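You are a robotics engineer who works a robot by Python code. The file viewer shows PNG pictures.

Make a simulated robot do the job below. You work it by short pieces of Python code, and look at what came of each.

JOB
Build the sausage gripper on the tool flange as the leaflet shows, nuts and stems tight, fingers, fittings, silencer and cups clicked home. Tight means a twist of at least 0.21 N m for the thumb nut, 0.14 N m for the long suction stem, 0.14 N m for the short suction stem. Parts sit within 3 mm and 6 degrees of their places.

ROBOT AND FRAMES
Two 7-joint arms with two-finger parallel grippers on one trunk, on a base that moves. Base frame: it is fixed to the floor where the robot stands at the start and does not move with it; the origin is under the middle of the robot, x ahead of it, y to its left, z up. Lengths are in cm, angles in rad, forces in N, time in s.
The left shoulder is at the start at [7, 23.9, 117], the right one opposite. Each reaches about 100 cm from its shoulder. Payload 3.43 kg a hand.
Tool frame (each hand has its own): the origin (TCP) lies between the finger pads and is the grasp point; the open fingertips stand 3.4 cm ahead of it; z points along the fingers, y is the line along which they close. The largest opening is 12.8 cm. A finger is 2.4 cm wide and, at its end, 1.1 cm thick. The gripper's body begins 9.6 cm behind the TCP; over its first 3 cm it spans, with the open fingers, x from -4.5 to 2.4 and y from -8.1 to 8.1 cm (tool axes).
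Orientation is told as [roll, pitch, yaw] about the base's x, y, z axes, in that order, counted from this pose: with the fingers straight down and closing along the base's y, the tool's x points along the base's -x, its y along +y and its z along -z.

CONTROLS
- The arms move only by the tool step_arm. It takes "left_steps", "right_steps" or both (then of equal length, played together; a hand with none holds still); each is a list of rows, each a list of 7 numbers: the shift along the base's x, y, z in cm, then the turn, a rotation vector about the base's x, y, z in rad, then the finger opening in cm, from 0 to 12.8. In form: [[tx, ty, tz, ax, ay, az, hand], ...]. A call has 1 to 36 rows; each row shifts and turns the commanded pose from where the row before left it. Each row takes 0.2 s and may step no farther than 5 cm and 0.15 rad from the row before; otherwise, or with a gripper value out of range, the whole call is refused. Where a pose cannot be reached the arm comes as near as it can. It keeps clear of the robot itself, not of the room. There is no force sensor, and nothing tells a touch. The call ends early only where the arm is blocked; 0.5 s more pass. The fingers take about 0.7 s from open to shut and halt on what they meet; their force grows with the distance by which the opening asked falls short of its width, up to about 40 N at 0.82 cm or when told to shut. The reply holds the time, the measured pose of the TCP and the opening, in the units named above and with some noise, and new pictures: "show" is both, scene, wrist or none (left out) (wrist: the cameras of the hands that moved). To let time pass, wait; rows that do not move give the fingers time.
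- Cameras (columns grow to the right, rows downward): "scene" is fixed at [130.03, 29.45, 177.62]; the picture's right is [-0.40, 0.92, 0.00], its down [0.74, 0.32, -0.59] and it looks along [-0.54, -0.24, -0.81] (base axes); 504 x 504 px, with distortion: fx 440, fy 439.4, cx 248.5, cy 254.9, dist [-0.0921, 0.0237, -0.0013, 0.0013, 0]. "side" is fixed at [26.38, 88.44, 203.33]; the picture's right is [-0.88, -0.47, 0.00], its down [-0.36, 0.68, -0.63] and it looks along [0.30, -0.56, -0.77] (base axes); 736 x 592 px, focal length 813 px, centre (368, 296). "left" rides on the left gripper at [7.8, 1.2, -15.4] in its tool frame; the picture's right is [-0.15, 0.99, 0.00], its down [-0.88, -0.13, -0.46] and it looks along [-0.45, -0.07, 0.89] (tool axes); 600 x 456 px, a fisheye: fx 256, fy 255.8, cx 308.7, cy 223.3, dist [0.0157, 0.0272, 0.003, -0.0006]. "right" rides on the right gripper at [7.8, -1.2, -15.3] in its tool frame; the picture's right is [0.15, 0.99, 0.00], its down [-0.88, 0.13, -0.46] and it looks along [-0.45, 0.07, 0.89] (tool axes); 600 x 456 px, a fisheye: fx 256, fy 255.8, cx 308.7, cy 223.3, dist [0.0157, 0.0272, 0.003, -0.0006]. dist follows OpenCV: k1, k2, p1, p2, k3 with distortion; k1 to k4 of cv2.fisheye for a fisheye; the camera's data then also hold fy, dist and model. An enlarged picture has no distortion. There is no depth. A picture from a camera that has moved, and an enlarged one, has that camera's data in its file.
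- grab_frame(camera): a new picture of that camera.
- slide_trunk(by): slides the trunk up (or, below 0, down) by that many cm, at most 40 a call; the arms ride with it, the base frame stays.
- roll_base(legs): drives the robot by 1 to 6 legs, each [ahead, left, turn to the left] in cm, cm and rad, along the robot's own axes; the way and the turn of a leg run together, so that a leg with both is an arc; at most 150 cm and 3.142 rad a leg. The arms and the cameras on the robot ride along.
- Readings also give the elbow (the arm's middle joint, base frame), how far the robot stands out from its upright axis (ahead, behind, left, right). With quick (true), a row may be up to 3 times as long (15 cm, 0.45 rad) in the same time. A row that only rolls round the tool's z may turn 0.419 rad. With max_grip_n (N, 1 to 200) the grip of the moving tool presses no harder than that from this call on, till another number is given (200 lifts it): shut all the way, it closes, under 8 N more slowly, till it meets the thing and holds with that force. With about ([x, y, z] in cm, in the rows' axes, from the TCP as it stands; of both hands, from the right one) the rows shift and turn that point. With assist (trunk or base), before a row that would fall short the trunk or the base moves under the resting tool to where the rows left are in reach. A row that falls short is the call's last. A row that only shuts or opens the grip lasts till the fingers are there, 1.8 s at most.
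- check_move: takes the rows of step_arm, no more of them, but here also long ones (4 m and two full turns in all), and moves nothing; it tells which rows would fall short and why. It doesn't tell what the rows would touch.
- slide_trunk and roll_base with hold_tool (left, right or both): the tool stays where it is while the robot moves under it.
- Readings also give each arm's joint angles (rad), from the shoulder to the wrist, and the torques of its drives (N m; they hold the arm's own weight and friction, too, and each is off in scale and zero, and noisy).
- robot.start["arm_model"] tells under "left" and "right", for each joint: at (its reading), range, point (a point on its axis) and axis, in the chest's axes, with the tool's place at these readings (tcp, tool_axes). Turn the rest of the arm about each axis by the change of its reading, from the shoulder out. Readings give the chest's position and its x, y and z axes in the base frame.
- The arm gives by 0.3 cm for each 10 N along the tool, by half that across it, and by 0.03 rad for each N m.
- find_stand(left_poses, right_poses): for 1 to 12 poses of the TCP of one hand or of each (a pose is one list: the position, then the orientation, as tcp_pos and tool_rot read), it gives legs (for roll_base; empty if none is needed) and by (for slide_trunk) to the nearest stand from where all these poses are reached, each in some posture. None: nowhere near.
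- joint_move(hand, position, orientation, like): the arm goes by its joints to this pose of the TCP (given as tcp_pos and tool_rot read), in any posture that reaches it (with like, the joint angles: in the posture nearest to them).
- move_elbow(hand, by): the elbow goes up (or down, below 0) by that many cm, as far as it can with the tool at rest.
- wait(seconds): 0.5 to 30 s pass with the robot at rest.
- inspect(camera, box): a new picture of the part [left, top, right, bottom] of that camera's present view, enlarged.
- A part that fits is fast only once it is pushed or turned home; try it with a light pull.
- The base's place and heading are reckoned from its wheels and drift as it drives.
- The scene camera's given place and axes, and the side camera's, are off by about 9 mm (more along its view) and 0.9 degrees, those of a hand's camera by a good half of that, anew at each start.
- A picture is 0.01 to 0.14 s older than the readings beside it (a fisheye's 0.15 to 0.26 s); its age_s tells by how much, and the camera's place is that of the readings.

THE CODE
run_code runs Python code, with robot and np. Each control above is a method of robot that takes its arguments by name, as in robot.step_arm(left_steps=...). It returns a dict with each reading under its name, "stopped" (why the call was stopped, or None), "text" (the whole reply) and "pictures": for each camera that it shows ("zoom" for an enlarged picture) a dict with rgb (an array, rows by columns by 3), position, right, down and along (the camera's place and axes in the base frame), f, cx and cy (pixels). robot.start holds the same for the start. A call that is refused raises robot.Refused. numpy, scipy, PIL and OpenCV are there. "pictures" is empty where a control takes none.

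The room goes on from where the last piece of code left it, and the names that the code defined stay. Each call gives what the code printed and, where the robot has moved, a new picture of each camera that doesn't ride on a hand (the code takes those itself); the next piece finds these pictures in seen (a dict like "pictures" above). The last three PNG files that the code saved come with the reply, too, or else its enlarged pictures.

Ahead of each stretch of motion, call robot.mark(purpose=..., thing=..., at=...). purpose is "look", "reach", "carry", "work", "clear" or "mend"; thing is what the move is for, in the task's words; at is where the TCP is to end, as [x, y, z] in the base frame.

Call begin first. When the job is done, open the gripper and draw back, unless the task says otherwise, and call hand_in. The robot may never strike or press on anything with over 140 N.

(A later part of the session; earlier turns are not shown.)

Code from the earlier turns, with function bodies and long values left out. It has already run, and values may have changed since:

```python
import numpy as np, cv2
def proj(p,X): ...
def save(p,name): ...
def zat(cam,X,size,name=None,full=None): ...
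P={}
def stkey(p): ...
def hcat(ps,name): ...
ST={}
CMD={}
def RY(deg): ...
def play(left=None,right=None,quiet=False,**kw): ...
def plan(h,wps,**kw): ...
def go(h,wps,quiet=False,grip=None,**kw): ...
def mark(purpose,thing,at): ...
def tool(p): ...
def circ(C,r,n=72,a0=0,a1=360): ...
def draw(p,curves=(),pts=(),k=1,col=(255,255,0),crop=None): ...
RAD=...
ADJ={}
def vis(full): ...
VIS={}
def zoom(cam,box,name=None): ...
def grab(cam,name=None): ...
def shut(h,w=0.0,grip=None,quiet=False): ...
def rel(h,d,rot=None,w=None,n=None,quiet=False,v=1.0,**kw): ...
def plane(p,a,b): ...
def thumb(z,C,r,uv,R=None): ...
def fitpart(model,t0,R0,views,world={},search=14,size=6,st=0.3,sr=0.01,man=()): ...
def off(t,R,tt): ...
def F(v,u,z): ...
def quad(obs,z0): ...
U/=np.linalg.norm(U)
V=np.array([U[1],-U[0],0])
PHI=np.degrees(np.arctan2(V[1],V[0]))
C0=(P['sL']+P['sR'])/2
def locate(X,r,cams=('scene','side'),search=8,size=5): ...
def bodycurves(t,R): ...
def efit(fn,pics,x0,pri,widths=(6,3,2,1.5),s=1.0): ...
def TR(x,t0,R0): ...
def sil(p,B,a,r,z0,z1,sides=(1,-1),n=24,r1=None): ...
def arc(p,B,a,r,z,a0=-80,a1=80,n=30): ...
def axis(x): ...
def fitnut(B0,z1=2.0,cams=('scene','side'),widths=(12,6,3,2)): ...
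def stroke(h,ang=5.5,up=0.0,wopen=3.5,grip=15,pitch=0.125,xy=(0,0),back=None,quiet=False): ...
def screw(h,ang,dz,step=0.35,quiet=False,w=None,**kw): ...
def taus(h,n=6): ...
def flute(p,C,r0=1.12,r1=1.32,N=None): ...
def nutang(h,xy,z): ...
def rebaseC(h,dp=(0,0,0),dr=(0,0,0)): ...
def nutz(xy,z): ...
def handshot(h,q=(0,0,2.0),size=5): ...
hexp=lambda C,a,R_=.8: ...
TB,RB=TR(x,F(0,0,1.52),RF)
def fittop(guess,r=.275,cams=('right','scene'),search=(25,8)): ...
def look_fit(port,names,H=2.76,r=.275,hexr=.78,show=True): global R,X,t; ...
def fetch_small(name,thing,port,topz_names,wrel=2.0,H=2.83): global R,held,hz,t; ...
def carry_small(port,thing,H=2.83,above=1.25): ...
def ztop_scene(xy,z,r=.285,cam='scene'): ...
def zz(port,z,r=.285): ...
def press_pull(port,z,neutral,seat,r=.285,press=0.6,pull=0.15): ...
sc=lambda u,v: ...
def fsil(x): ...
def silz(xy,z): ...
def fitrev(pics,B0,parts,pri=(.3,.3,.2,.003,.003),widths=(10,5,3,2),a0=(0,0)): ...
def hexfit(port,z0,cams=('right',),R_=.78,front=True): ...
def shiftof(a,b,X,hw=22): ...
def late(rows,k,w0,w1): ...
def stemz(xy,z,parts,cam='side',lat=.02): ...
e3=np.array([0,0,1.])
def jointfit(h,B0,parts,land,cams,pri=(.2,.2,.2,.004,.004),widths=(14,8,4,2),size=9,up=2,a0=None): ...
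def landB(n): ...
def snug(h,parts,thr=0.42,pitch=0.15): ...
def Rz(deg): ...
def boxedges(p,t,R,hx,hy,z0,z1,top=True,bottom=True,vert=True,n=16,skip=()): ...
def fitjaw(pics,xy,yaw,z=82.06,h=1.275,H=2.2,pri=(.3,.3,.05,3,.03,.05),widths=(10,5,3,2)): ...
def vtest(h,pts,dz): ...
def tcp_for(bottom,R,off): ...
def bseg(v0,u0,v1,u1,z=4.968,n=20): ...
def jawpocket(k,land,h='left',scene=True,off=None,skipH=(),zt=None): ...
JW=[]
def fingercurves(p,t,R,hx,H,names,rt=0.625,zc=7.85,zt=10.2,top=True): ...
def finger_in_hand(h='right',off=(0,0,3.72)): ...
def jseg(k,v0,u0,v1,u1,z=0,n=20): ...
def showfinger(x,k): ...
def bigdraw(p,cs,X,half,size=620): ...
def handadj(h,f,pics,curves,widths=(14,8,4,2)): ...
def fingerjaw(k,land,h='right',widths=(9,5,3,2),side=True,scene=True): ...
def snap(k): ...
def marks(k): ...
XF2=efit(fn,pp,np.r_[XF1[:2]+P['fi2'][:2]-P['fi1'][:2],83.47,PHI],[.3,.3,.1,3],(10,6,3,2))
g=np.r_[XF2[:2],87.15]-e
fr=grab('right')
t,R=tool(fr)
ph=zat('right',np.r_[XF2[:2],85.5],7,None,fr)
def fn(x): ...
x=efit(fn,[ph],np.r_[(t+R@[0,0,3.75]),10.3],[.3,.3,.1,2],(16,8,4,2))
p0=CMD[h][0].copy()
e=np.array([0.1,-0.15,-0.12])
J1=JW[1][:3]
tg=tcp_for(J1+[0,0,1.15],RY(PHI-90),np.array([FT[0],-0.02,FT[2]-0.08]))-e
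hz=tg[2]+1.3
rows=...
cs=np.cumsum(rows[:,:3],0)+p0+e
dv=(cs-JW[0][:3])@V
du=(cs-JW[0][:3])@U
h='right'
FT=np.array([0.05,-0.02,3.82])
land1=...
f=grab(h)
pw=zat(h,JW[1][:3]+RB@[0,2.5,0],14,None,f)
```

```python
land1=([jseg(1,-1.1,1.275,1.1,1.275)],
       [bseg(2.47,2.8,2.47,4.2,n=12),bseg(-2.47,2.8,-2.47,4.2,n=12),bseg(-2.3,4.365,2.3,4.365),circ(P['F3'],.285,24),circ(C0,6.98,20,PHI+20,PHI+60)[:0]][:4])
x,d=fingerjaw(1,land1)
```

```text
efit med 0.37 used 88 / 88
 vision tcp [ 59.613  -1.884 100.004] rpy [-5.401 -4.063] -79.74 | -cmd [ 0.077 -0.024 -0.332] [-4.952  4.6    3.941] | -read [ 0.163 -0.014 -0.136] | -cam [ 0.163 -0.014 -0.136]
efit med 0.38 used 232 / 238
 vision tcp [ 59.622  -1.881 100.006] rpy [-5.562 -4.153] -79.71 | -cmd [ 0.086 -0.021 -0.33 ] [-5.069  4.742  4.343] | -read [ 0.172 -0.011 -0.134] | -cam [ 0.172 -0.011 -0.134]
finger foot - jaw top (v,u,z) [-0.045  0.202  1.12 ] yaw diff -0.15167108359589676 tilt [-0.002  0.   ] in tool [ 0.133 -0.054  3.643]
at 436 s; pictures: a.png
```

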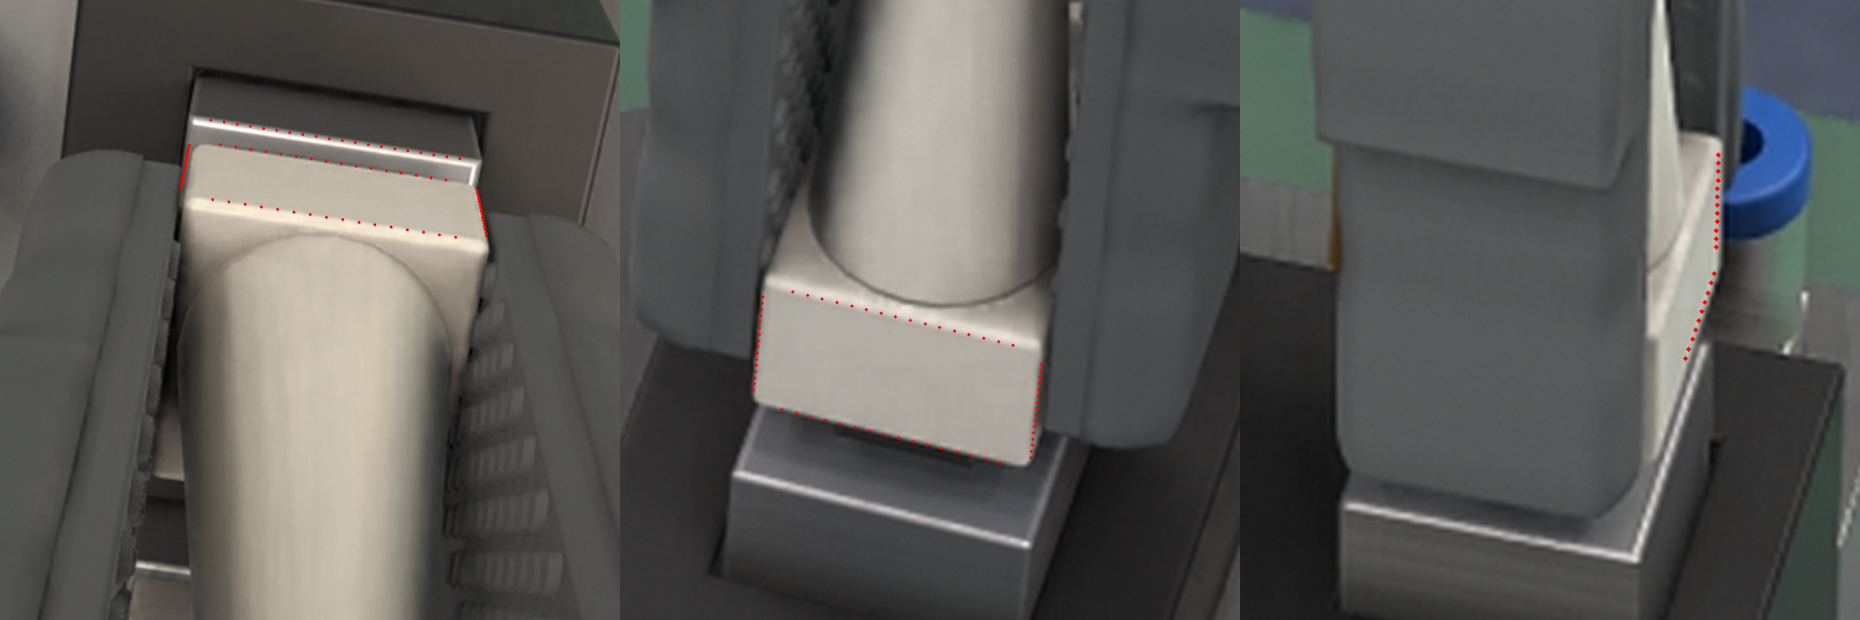

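```python
h='right'
d1=RB@np.array([0.0,-0.11,-0.05]); d2=np.array([0,0,-0.28])
mark('carry','finger',CMD[h][0]+d1+3*d2)
pre=ST[h]['tau'].copy()
play(right=[np.r_[d1,0,0,0,0]]+[np.r_[d2,0,0,0,0]]*3)
land1b=([],land1[1])
x,d=fingerjaw(1,land1b); print('dtau',ST[h]['tau']-pre)
```

```text
right p [59.52 -1.86 99.28] rpy [-0.005 -0.005] -79.7 w 2.36 | err [-0.035  0.108 -0.167] [-5.804  4.039  4.589] | q [ 1.11  0.36 -1.55  2.02 -2.02  1.63 -0.1 ] tau [21.69 -1.3   9.54  1.92  0.    0.28  0.11]
efit med 0.43 used 68 / 68
 vision tcp [59.632 -1.993 99.148] rpy [-4.6   -5.895] -79.78 | -cmd [ 0.076 -0.025 -0.299] [-6.612  3.492  3.083] | -read [ 0.112 -0.133 -0.132] | -cam [ 0.112 -0.133 -0.132]
efit med 0.39 used 203 / 218
 vision tcp [59.637 -1.983 99.131] rpy [-4.939 -5.777] -79.73 | -cmd [ 0.082 -0.015 -0.316] [-6.557  3.844  3.951] | -read [ 0.117 -0.123 -0.149] | -cam [ 0.117 -0.123 -0.149]
finger foot - jaw top (v,u,z) [-0.039  0.1    0.271] yaw diff -0.1444379250515091 tilt [-0.002  0.   ] in tool [ 0.138 -0.047  3.616]
dtau [ 0.21  1.02  0.06  0.07 -0.22  0.04 -0.14]
at 437 s; pictures: scene, side, a.png
```

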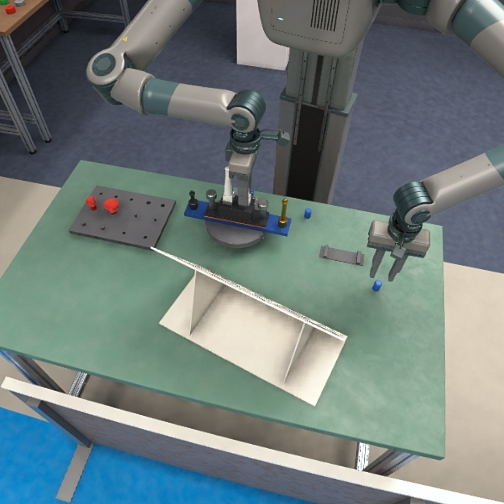

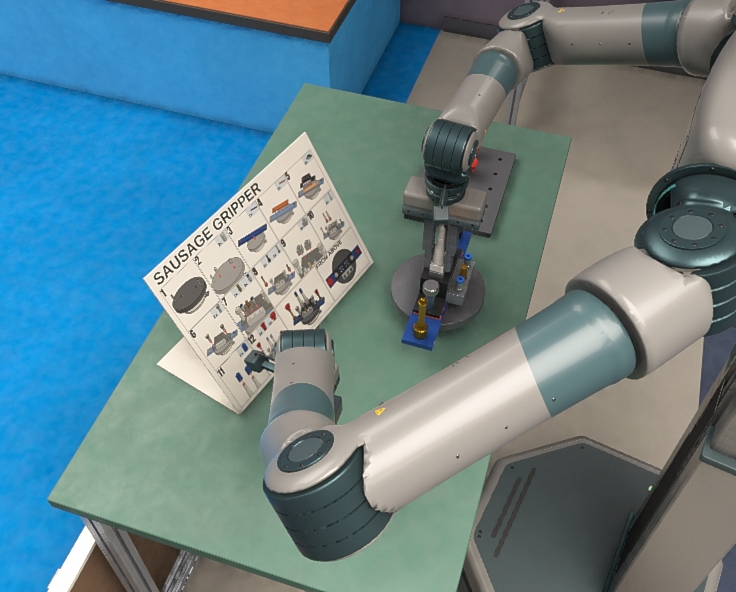

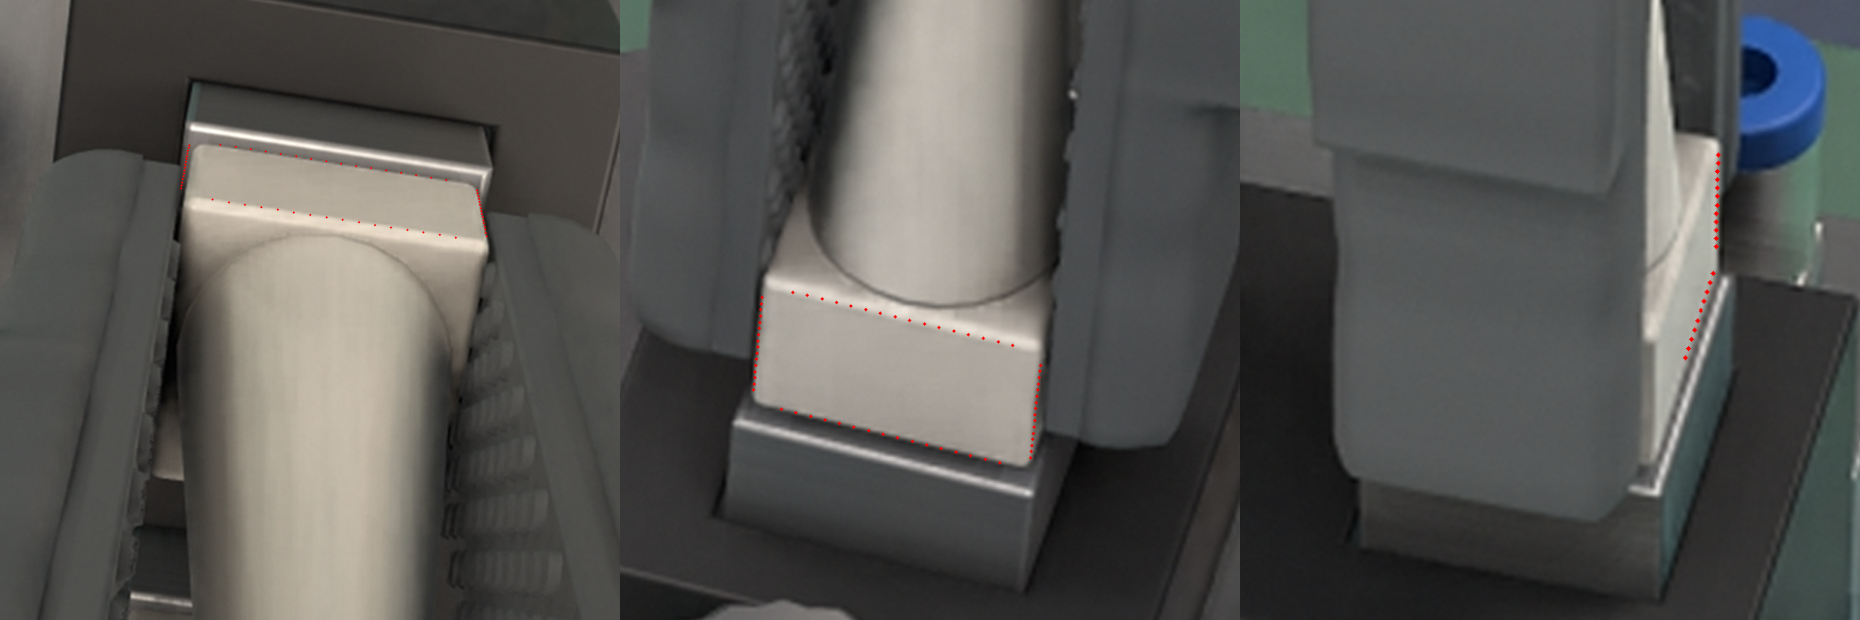

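```python
h='right'
s0=snap(1); Xf,Xj=marks(1); Xf=Xf+[0,0,0.2]; pre=ST[h]['tau'].copy()
mark('work','finger',CMD[h][0]+[0,0,-0.85])
rel(h,[0,0,-0.85],n=3)
s1=snap(1)
print('finger',shiftof(s0,s1,Xf),'jaw',shiftof(s0,s1,Xj+[0,0,-0.3],hw=14),'dtau',ST[h]['tau']-pre)
mark('work','finger',CMD[h][0]+[0,0,1.05])
rel(h,[0,0,1.05],n=3)
s2=snap(1)
print('finger',shiftof(s1,s2,Xf),'jaw',shiftof(s1,s2,Xj+[0,0,-0.3],hw=14),'dtau',ST[h]['tau']-pre)
hcat([bigdraw(s,[],JW[1][:3]+[0,0,.5],2.4) for s in (s0,s1,s2)],'b.png')
```

```text
right p [59.58 -1.85 99.11] rpy [ 0.    -0.002] -79.7 w 2.36 | err [0.025 0.118 0.513] [-1.969 -0.353  4.602] | q [ 1.11  0.36 -1.56  2.02 -2.03  1.62 -0.1 ] tau [14.54 -0.36  4.2   0.16  0.57  0.4   0.23]
finger dz -0.106 lateral 0.007 score 1.00 jaw dz 0.002 lateral 0.009 score 1.00 dtau [-7.15  0.94 -5.34 -1.76  0.57  0.12  0.12]
right p [59.6  -2.04 99.48] rpy [ 0.002 -0.002] -79.7 w 2.36 | err [ 0.045 -0.072 -0.167] [-1.615 -2.322  4.604] | q [ 1.11  0.36 -1.55  2.03 -2.02  1.63 -0.09] tau [22.36 -1.59 10.11  3.39  0.82  0.35  0.15]
finger dz 0.316 lateral 0.020 score 0.99 jaw dz 0.317 lateral 0.017 score 0.99 dtau [ 0.67 -0.29  0.57  1.47  0.82  0.07  0.04]
at 439 s; pictures: scene, side, b.png
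```

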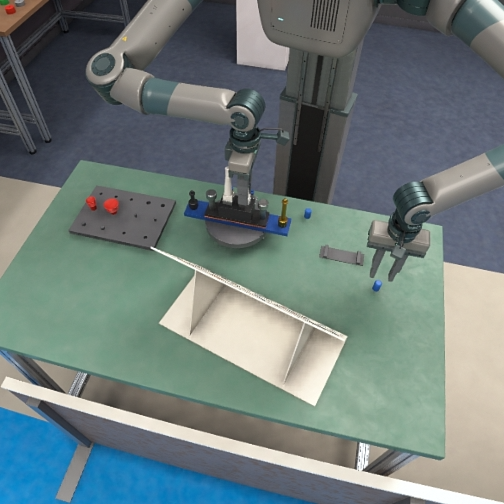

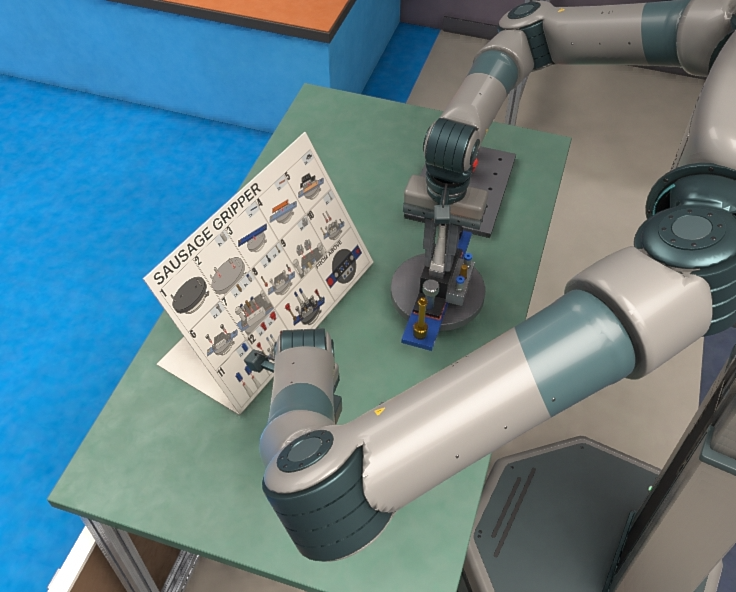

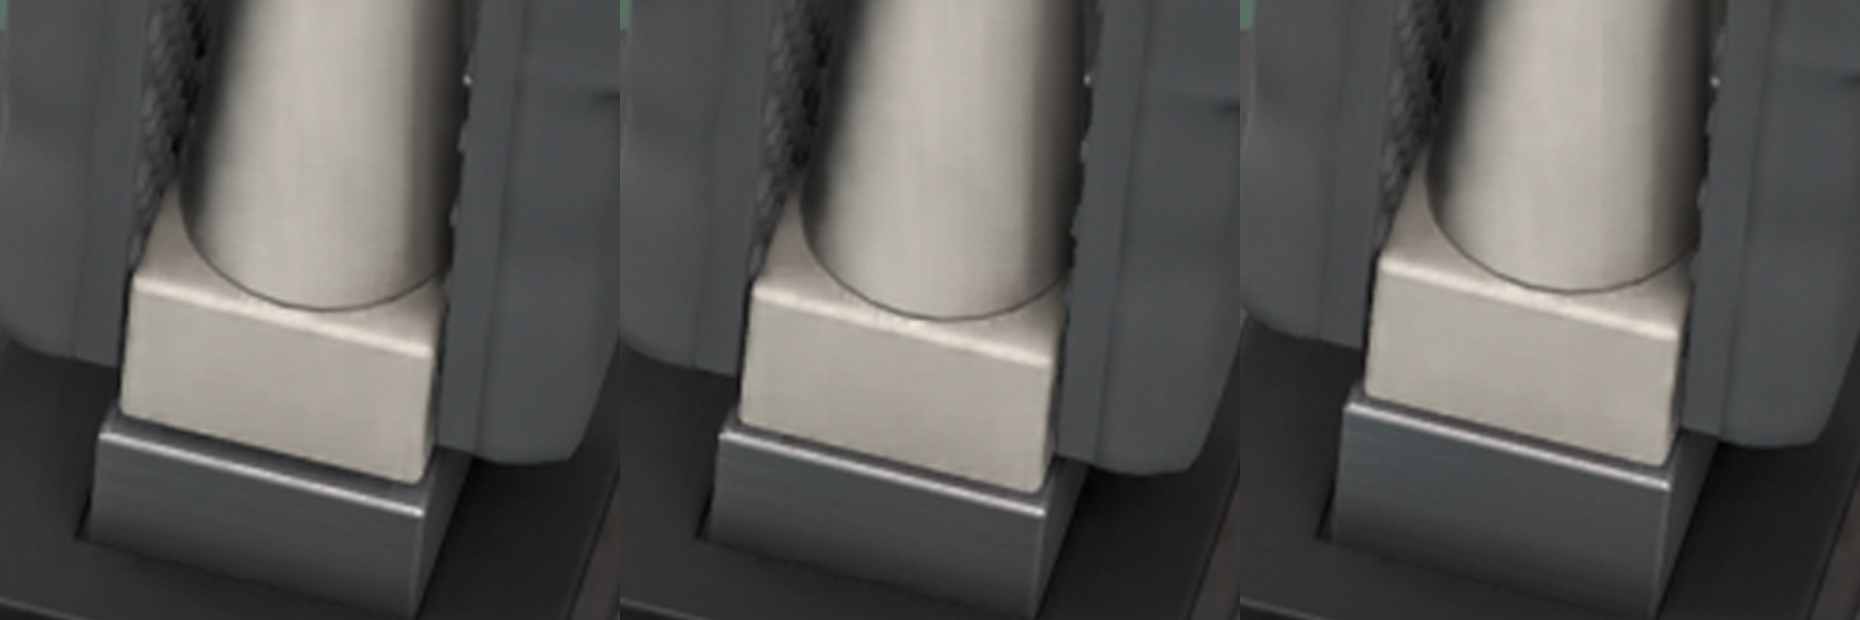

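```python
h='right'
mark('work','finger',CMD[h][0]+[0,0,-0.55])
rel(h,[0,0,-0.55],n=2)
s3=snap(1); print('finger',shiftof(s1,s3,Xf),'jaw',shiftof(s1,s3,Xj+[0,0,-0.3],hw=14))
p0=CMD[h][0].copy(); e=np.array([0.05,0.0,-0.1]); g=np.r_[P['cupL'][:2],92.8]-e
rows=plan(h,[(p0+[0,0,2.2],None,4.4),(p0-2.5*U+[0,0,4.5],None,4.4),(p0-11*U+[0,0,4.8],None,4.4),(g+3*U-0.3*V+[0,0,2.0],PHI-90,4.4),(g,PHI-90,4.4)],v=3.2,blend=2.0)
rows=np.vstack([[[0,0,0,0,0,0,4.4]]*2,rows]); rows=late(rows,len(rows)-5,4.4,5.4)
cs=np.cumsum(rows[:,:3],0)+p0
print(np.round(np.c_[cs,(cs-p0)@V,(cs-p0)@U,rows[:,6]],1)); t_=robot.check_move(right_steps=np.array(rows).tolist())['text']; print(t_)
```

```text
right p [59.57 -2.01 99.07] rpy [ 0.002 -0.004] -79.7 w 2.36 | err [ 0.015 -0.042 -0.027] [-3.584 -2.675  4.606] | q [ 1.11  0.36 -1.56  2.03 -2.03  1.63 -0.1 ] tau [19.62 -2.04  9.12  1.7   0.95  0.15  0.02]
finger dz 0.055 lateral 0.014 score 0.99 jaw dz 0.057 lateral 0.014 score 1.00
[[ 59.6  -2.   99.1   0.    0.    4.4]
 [ 59.6  -2.   99.1   0.    0.    4.4]
 [ 59.6  -2.  100.5   0.   -0.    4.4]
 [ 59.9  -3.6 102.8  -0.   -1.7   4.4]
 [ 60.3  -6.3 103.7   0.   -4.4   4.4]
 [ 60.9  -9.3 103.8  -0.   -7.5   4.4]
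 [ 61.4 -12.3 103.8   0.  -10.5   4.4]
 [ 62.1 -15.1 103.    0.3 -13.3   4.4]
 [ 62.9 -17.8 102.    0.6 -16.2   4.4]
 [ 63.7 -20.5 101.    0.9 -19.    4.4]
 [ 64.5 -23.2 100.    1.2 -21.8   4.4]
 [ 65.3 -26.   98.9   1.5 -24.6   4.4]
 [ 66.1 -28.7  97.9   1.8 -27.5   4.4]
 [ 66.9 -31.4  96.9   2.1 -30.3   5.4]
 [ 67.7 -34.1  95.8   2.4 -33.1   5.4]
 [ 68.4 -36.8  94.6   2.7 -35.9   5.4]
 [ 69.  -38.7  93.5   2.9 -37.8   5.4]
 [ 69.2 -39.5  92.9   3.  -38.6   5.4]]
every row is in reach
at 440 s; pictures: scene, side, 1532_zoom.png
```

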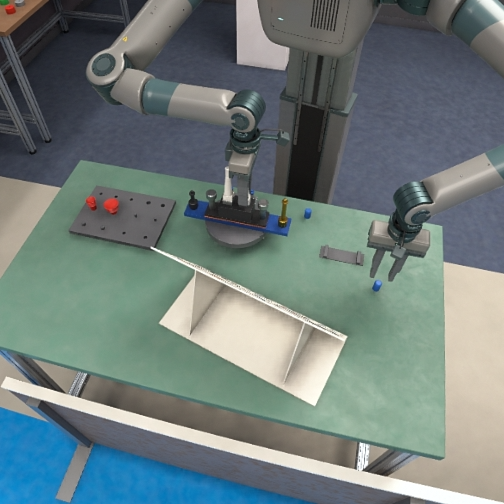

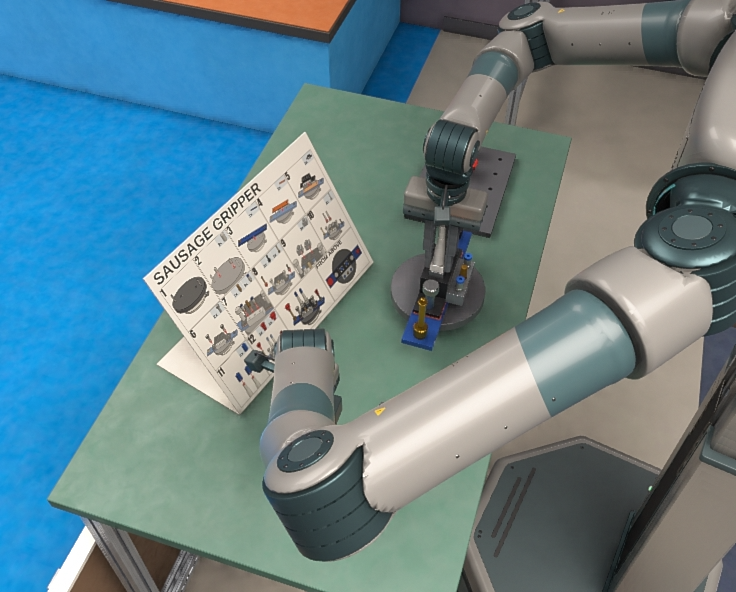

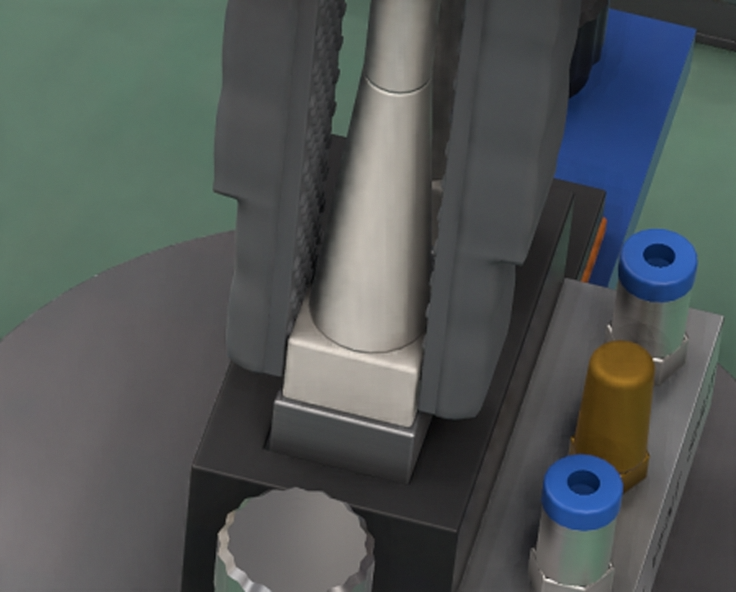

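```python
h='right'
mark('clear','finger',g)
r=play(right=rows)
X=TB+[0,0,12]
hcat([zat('side',X,14),zat('scene',X,14)],'a.png')
fl=grab('left')
hcat([zat('left',np.r_[P['tipB'][:2],83.7],5,None,fl),zat('scene',np.r_[P['tipB'][:2],83.7],4),zat('side',np.r_[P['tipA'][:2],83.7],4)],'b.png')
z=zoom('side',[215,355,275,405]); save(z['rgb'],'t.png')
```

```text
right p [ 69.13 -39.75  92.58] rpy [-0.003 -0.001] -79.64 w 5.36 | err [-0.068 -0.249 -0.32 ] [-1.515  2.776  5.601] | q [ 1.04  1.03 -1.5   1.73 -1.91  1.24 -1.  ] tau [19.13  4.82 10.75  0.97 -0.05  0.35  0.13]
at 445 s; pictures: scene, side, a.png, b.png, t.png
```

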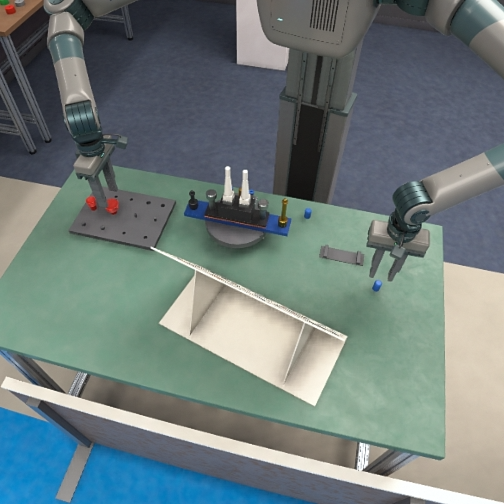

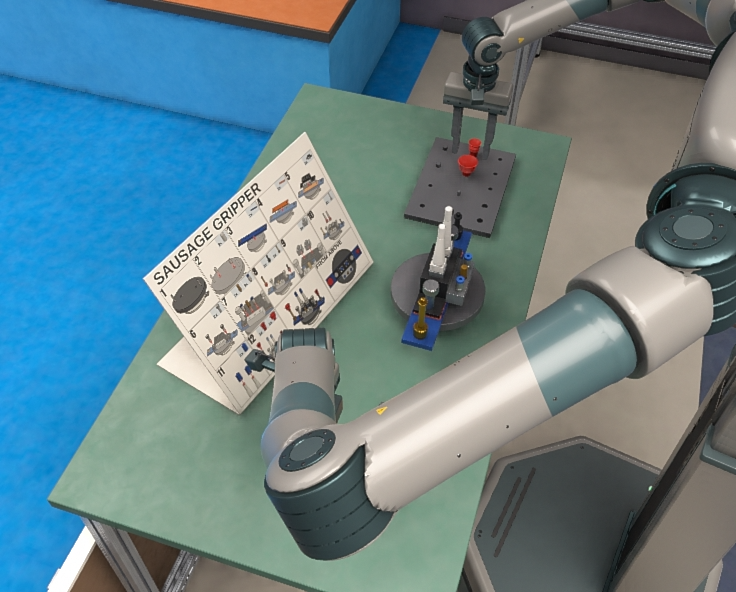

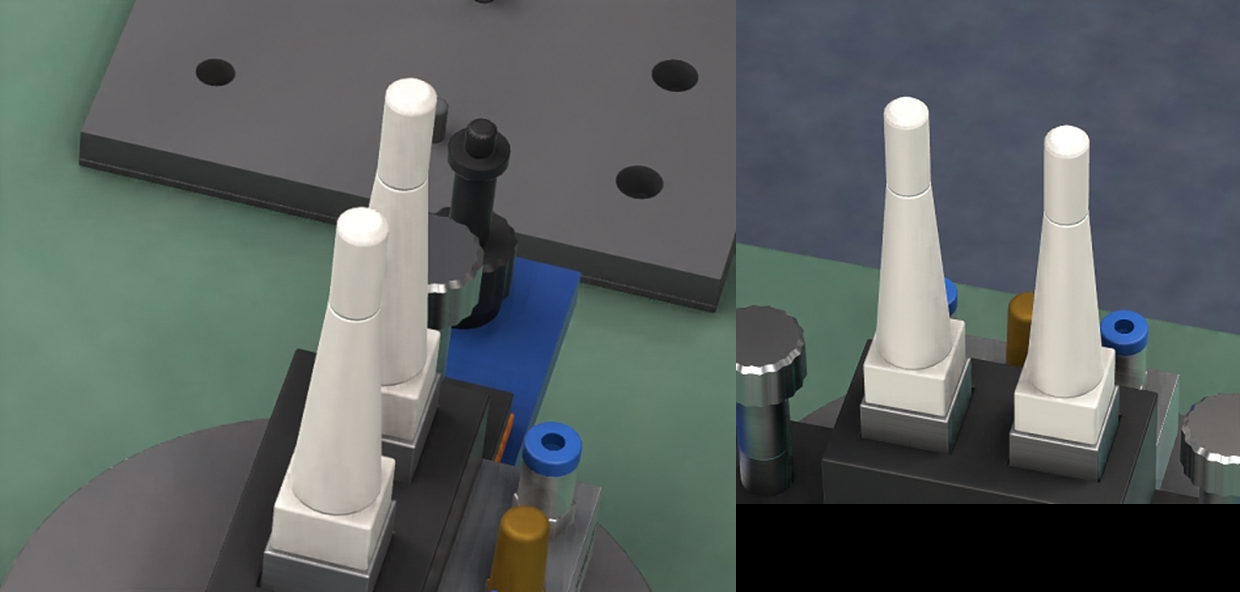

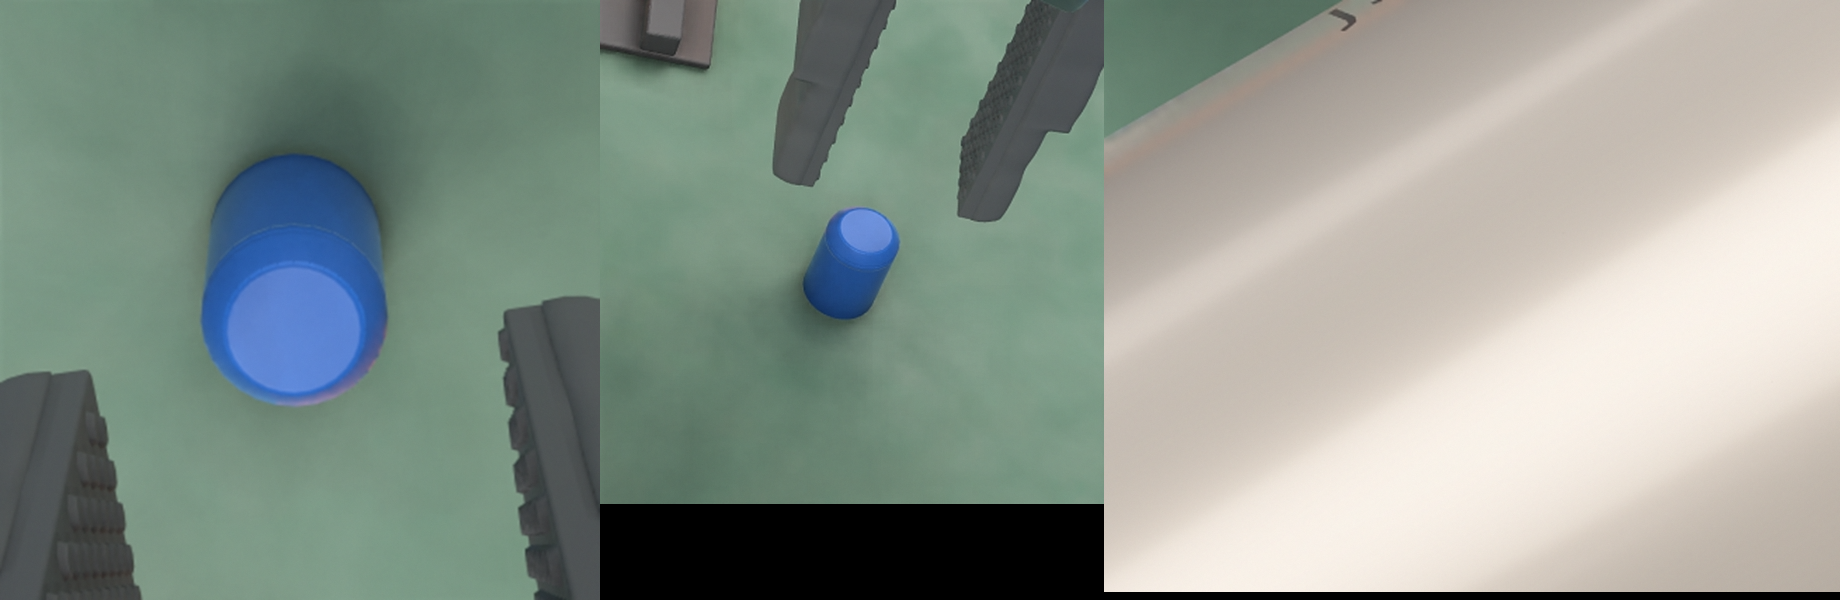

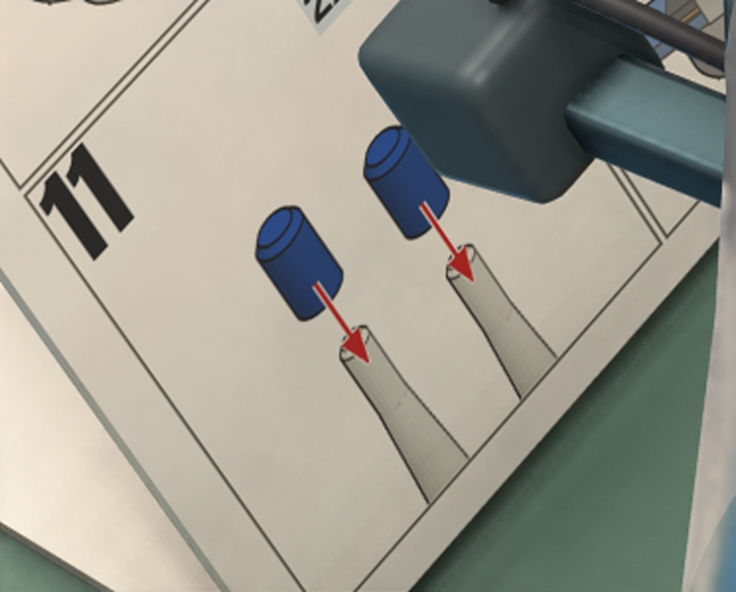

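```python
FTOP=[];ims=[]
for k in (0,1):
    X=JW[k][:3]+[0,0,9]; pp=[zat('side',X,5),zat('scene',X,5)]
    def fn(x):
        a=np.array([0,0,1.]); out=[]
        for p in pp:
            sd=(1,-1) if not(k==1 and p['cam']=='side') else None
            cs=[]
            if sd: cs+=sil(p,x[:3],a,x[3],-1.9,-0.5,n=16)
            else:
                two=sil(p,x[:3],a,x[3],-1.9,-0.5,n=16); cs+=[two[int(np.argmin([proj(p,c)[:,0].mean() for c in two]))]]
            cs+=[arc(p,x[:3],a,x[3]+.02,-x[4],-60,60,20),arc(p,x[:3],a,x[5],0,150,210,12)]
            out.append(cs)
        return out
    x=efit(fn,pp,np.r_[JW[k][:2],105.6,.6,2.5,.42],[.15,.15,.2,.03,.2,.05],(10,6,3,2)); FTOP.append(x); print(k,x,RB.T@(x[:3]-JW[k][:3]))
    ims+=[bigdraw(p,c,X,2.2,450) for p,c in zip(pp,fn(x))]
hcat(ims,'a.png')
fl=grab('left'); X=np.r_[P['tipB'][:2],83.6]; pp=[zat('left',X,5,None,fl),zat('scene',X,4)]
def tipcurves(p,B,a,r,H1,H,rt,s=True,bot=True):
    cs=[circ(B+a*H,rt,30)]
    if bot: cs+=[arc(p,B,a,r,0.02,-70,70,24)]
    if s: cs+=sil(p,B,a,r,0.3,H1-0.2,n=10)
    return cs
def fn(x):
    pp[0]['adj']=np.r_[x[6:9],0,0,0]
    return [tipcurves(p,x[:3],e3,x[3],2.4,x[4],x[5]) for p in pp]
XT=efit(fn,pp,np.r_[P['tipB'][:2],82.08,.84,2.9,.58,0,0,0],[.3,.3,.05,.05,.2,.05,.1,.1,.1],(20,10,4,2)); print(XT)
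hcat([bigdraw(p,c,X,2.2,500) for p,c in zip(pp,fn(XT))],'b.png')
fl['adj']=pp[0]['adj'].copy(); ADJ['left']=(stkey(fl),fl['adj']); vis(fl)
```

```text
efit med 0.2 used 127 / 128
0 [ 60.359  -6.295 105.777   0.599   2.634   0.441] [-0.016 -0.004 10.537]
efit med 0.2 used 112 / 112
1 [ 59.582  -1.954 105.774   0.601   2.626   0.444] [-0.017  0.005 10.531]
efit med 0.18 used 148 / 148
[62.66  37.006 82.091  0.939  2.93   0.659  0.002  0.027  0.046]
 vision tcp [62.425 36.797 91.042] rpy [-2.329 -5.369] -169.91 | -cmd [-0.227  0.195  0.342] [1.355 5.693 0.967] | -read [-0.045 -0.003 -0.028] | -cam [-0.045 -0.003 -0.028]
at 445 s; pictures: a.png, b.png
```

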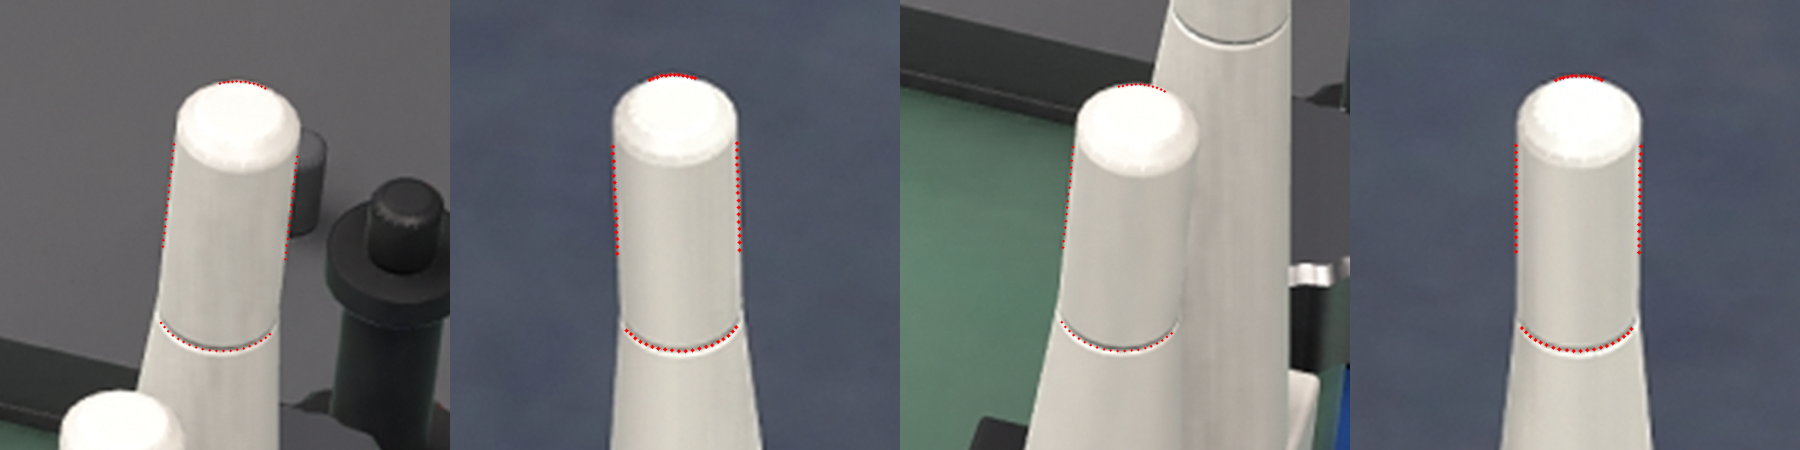

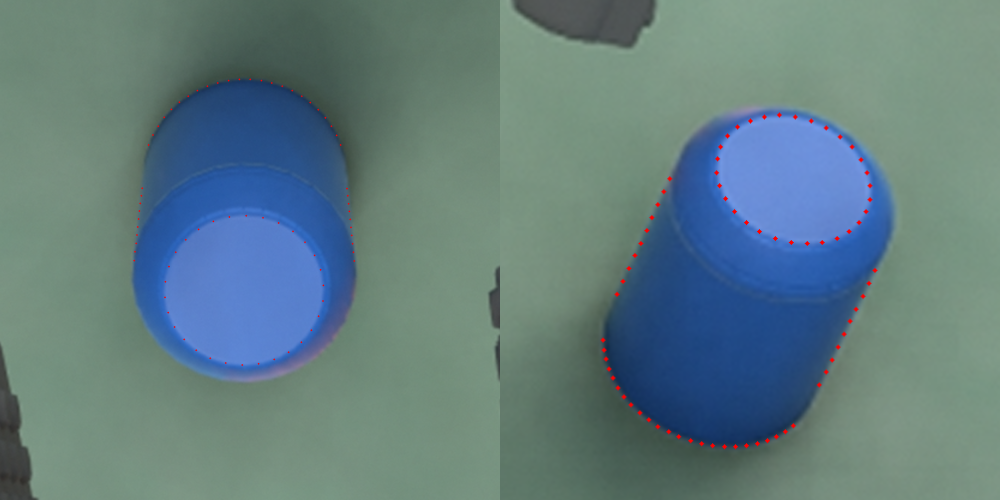

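```python
h='left'; tv,Rv=VIS[h]
d=np.r_[XT[:2],86.3]-tv; tg=CMD[h][0]+d*[0.9,0.9,1]
mark('reach','tip',tg)
r=go(h,[(tg,None,3.0)],v=2.0)
def tip_in_hand(h='left',off=(0,0,4.22),widths=(24,12,5,2),s=False):
    f=grab(h); t,R=tool(f); c=t+R@np.array(off); ph=zat(h,c+[0,0,1.5],5,None,f)
    fn=lambda x:[tipcurves(ph,x[:3],axis(x),.939,2.4,2.93,.659,s=s)]
    x=efit(fn,[ph],np.r_[c,0,0],[.3,.3,.1,.004,.004],widths); o=R.T@(x[:3]-t); print(x,'in tool',o)
    save(bigdraw(ph,fn(x)[0],c+[0,0,1.5],2.3,500),'b.png'); return o
o=tip_in_hand(s=True)
if abs(o[0])<0.2 and abs(o[1])<0.25:
    shut(h,0,grip=15); TT=tip_in_hand(off=(o[0],-0.03,o[2]))
```

```text
left p [62.62 37.04 86.36] rpy [ 0.001 -0.005] -169.94 w 3.19 | err [-0.244  0.25   0.402] [-1.857  4.749  0.401] | q [ 1.22  1.   -1.98  1.83 -2.    0.96  1.18] tau [18.24  5.92  5.91  1.84 -0.37 -0.26  0.11]
efit med 0.22 used 74 / 74
[62.518 37.066 82.092  0.003  0.002] in tool [-0.072 -0.047  4.269]
left p [62.62 37.03 86.38] rpy [-0.001 -0.003] -169.94 w 1.89 | err [-0.244  0.24   0.422] [0.461 3.128 0.397] | q [ 1.21  1.   -1.97  1.83 -2.01  0.97  1.19] tau [17.59  6.39  5.07  1.98 -0.27 -0.16  0.15]
efit med 0.15 used 54 / 54
[62.522 37.018 82.094 -0.001  0.   ] in tool [-0.09  -0.003  4.287]
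at 449 s; pictures: scene, side, b.png
```

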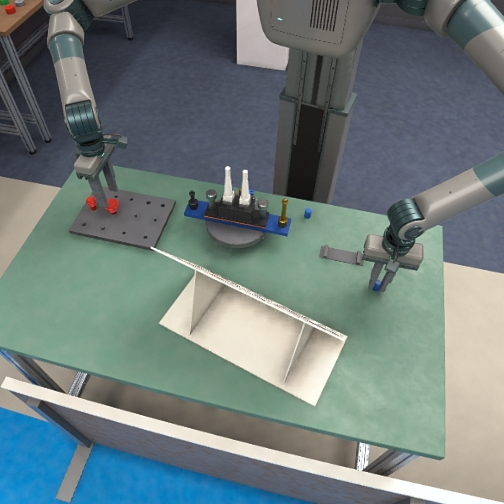

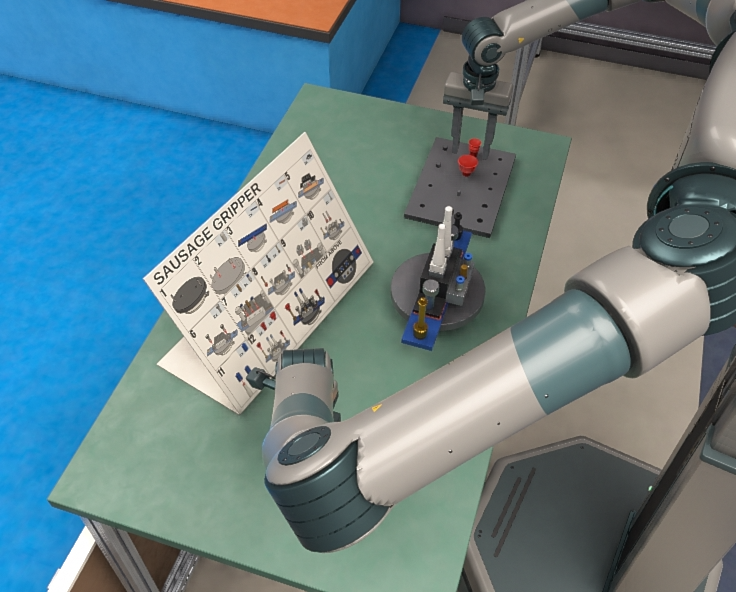

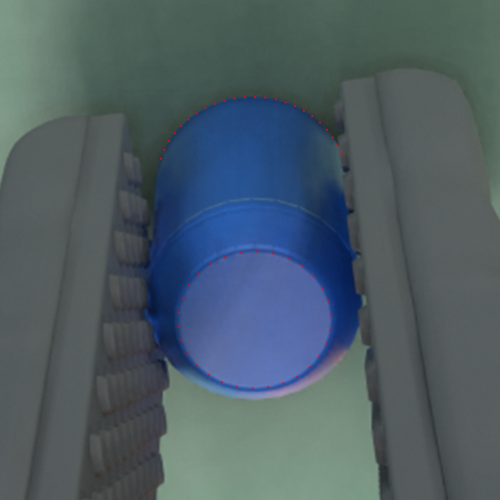

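```python
h='left'; p0=CMD[h][0].copy(); e=np.array([-0.17,0.25,0.42])
tg=tcp_for(FTOP[0][:3]+[0,0,0.55],CMD[h][1],TT)-e
rows=plan(h,[(p0+[0,-0.3,3.0],None,None),((61.5,8,111.5),None,None),(tg+[0.1,1.5,2.0],None,None),(tg+[0,0,1.0],None,None),(tg,None,None)],v=3.5)
print(np.round(np.cumsum(rows[:,:3],0)+p0,1)); t_=robot.check_move(left_steps=np.array(rows).tolist())['text']; print(t_)
if 'every row' in t_:
    mark('carry','tip',tg); r=play(left=rows)
    fl=grab('left'); X=FTOP[0][:3]
    hcat([zat('left',X+[0,0,-2],9,None,fl),zat('side',X,7),zat('scene',X,7)],'a.png')
```

```text
[[ 62.9  36.6  87.6]
 [ 62.8  35.1  90. ]
 [ 62.7  32.3  92.2]
 [ 62.5  29.7  94.3]
 [ 62.4  27.1  96.4]
 [ 62.3  24.5  98.4]
 [ 62.2  21.9 100.5]
 [ 62.   19.3 102.6]
 [ 61.9  16.7 104.6]
 [ 61.8  14.1 106.7]
 [ 61.7  11.5 108.8]
 [ 61.5   8.8 110.6]
 [ 61.4   5.8 111.6]
 [ 61.2   2.5 111.8]
 [ 61.   -0.9 112. ]
 [ 60.7  -4.7 112. ]
 [ 60.6  -6.4 111.2]
 [ 60.6  -6.5 110.2]]
every row is in reach
left p [ 60.57  -6.4  110.5 ] rpy [-0.005 -0.004] -169.94 w 1.89 | err [-0.047  0.133  0.307] [4.225 4.811 0.388] | q [ 1.54  0.15 -1.71  1.95 -1.66  1.45  1.98] tau [25.31  0.35  8.01 -0.04 -0.17 -0.14  0.08]
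at 454 s; pictures: scene, side, a.png
```

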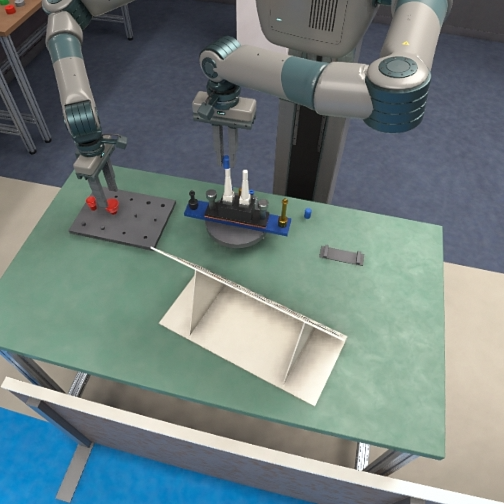

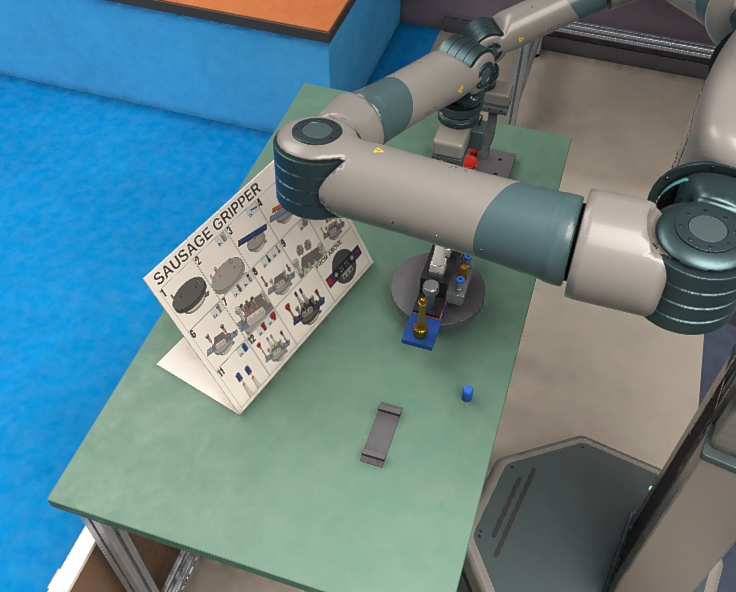

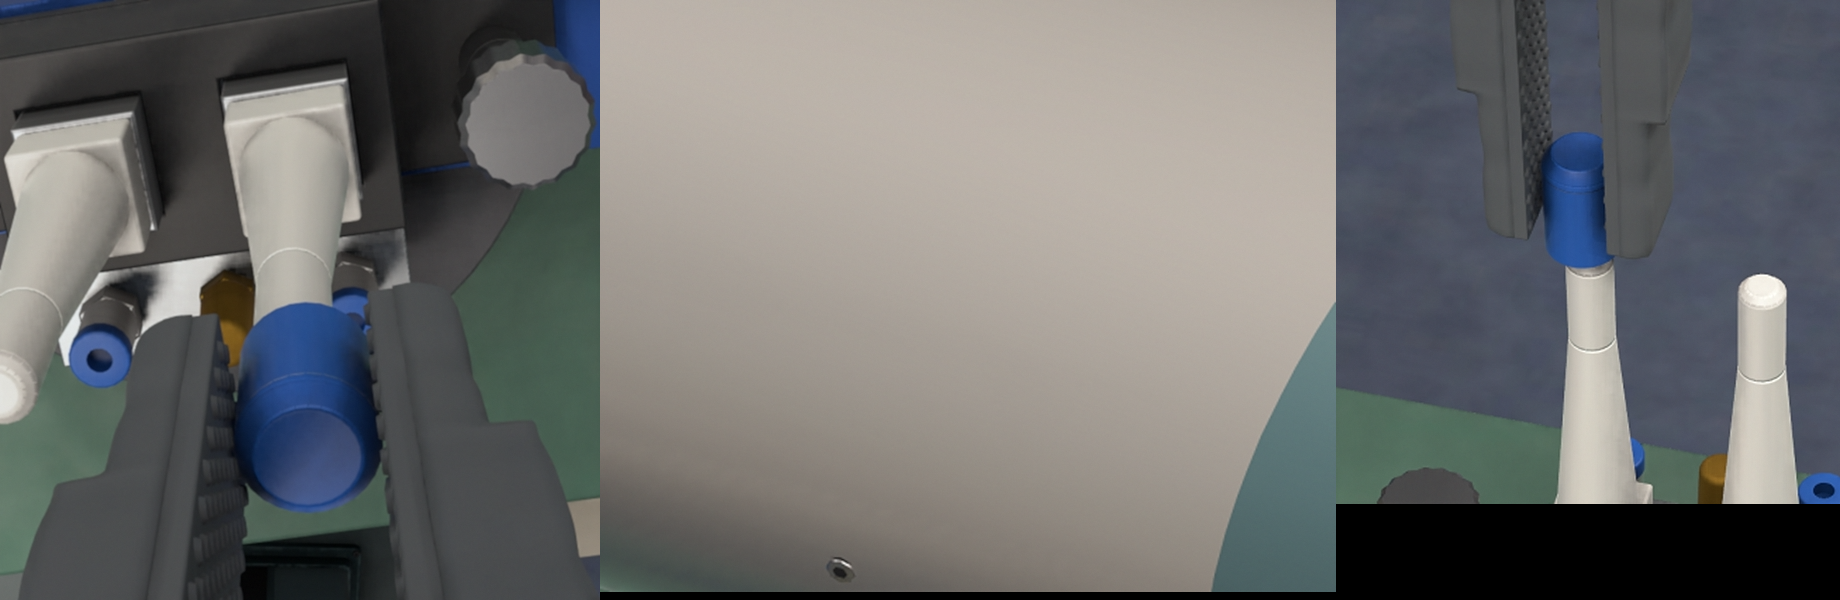

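```python
def tippin(k,h='left',widths=(16,8,4,2),other=True,ring=True,bot=True):
    f=grab(h); X=FTOP[k][:3]
    ph=zat(h,X+[0,0,0.5],6,None,f); pw=zat(h,TB+[0,0,11],13,None,f); ps=zat('scene',X+[0,0,1],5)
    def land(p):
        cs=[bseg(2.47,-4.1,2.47,4.1,n=30),bseg(2.2,-4.365,-1.0,-4.365,n=14),bseg(2.2,4.365,-1.0,4.365,n=14)]
        for j in (0,1):
            B=FTOP[j][:3]
            if (j==k and ring) or (j!=k and other): cs+=[arc(p,B,e3,.62,-2.63,-55,55,24)]
            cs+=sil(p,B,e3,.72,-4.0,-3.0,r1=.645,n=8)[:0]
        return cs
    a=handadj(h,f,[pw],[land(pw)],widths=(10,6,3,2)); t,R=VIS[h]; t0=t+R@TT; a0=-R[:,2]; pics=[ph,pw,ps]
    def fn(x):
        ph['adj']=x[5:11]; pw['adj']=x[5:11]; B=x[:3]; ax=axis(x)
        two=sil(ps,B,ax,.939,0.2,2.2,n=14); lft=two[int(np.argmin([proj(ps,c)[:,0].mean() for c in two]))]
        return [tipcurves(ph,B,ax,.939,2.4,2.93,.659,s=False,bot=bot)+([arc(ph,X,e3,.62,-2.63,-55,55,24)]+sil(ph,X,e3,.6,-2.4,-1.6,n=8) if ring else []),land(pw),
                [lft,arc(ps,B,ax,.939,0.02,-60,40,20),arc(ps,B,ax,.659,2.93,-30,30,10)]]
    x=efit(fn,pics,np.r_[t0,a0[0],a0[1],a],[.15,.15,.15,.004,.004]+[.05]*3+[.002]*3,widths)
    c=fn(x); hcat([bigdraw(ph,c[0],x[:3],2.6),bigdraw(pw,c[1],TB+[0,0,11],6),bigdraw(ps,c[2]+sil(ps,X,e3,.6,-2.4,-1.0,n=8),x[:3],2.6)],'a.png')
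    f['adj']=x[5:11].copy(); ADJ[h]=(stkey(f),f['adj']); vis(f); tv,Rv=VIS[h]
    d=RB.T@(x[:3]-X); print('tip foot - pin top (v,u,z)',d,'tilt',x[3:5],'in tool',Rv.T@(x[:3]-tv))
    return x,d
x,d=tippin(0)
```

```text
efit med 0.41 used 106 / 106
 vision tcp [ 60.449  -6.468 110.455] rpy [-2.797 -6.4  ] -169.92 | -cmd [-0.168  0.064  0.262] [1.636 6.79  0.714] | -read [-0.121 -0.068 -0.045] | -cam [-0.121 -0.068 -0.045]
efit med 0.35 used 237 / 244
 vision tcp [ 60.452  -6.464 110.433] rpy [-2.582 -7.324] -169.93 | -cmd [-0.165  0.069  0.24 ] [1.264 7.662 0.538] | -read [-0.118 -0.064 -0.067] | -cam [-0.118 -0.064 -0.067]
tip foot - pin top (v,u,z) [-0.084 -0.159  0.314] tilt [ 0.006 -0.001] in tool [-0.115 -0.013  4.343]
at 454 s; pictures: a.png
```

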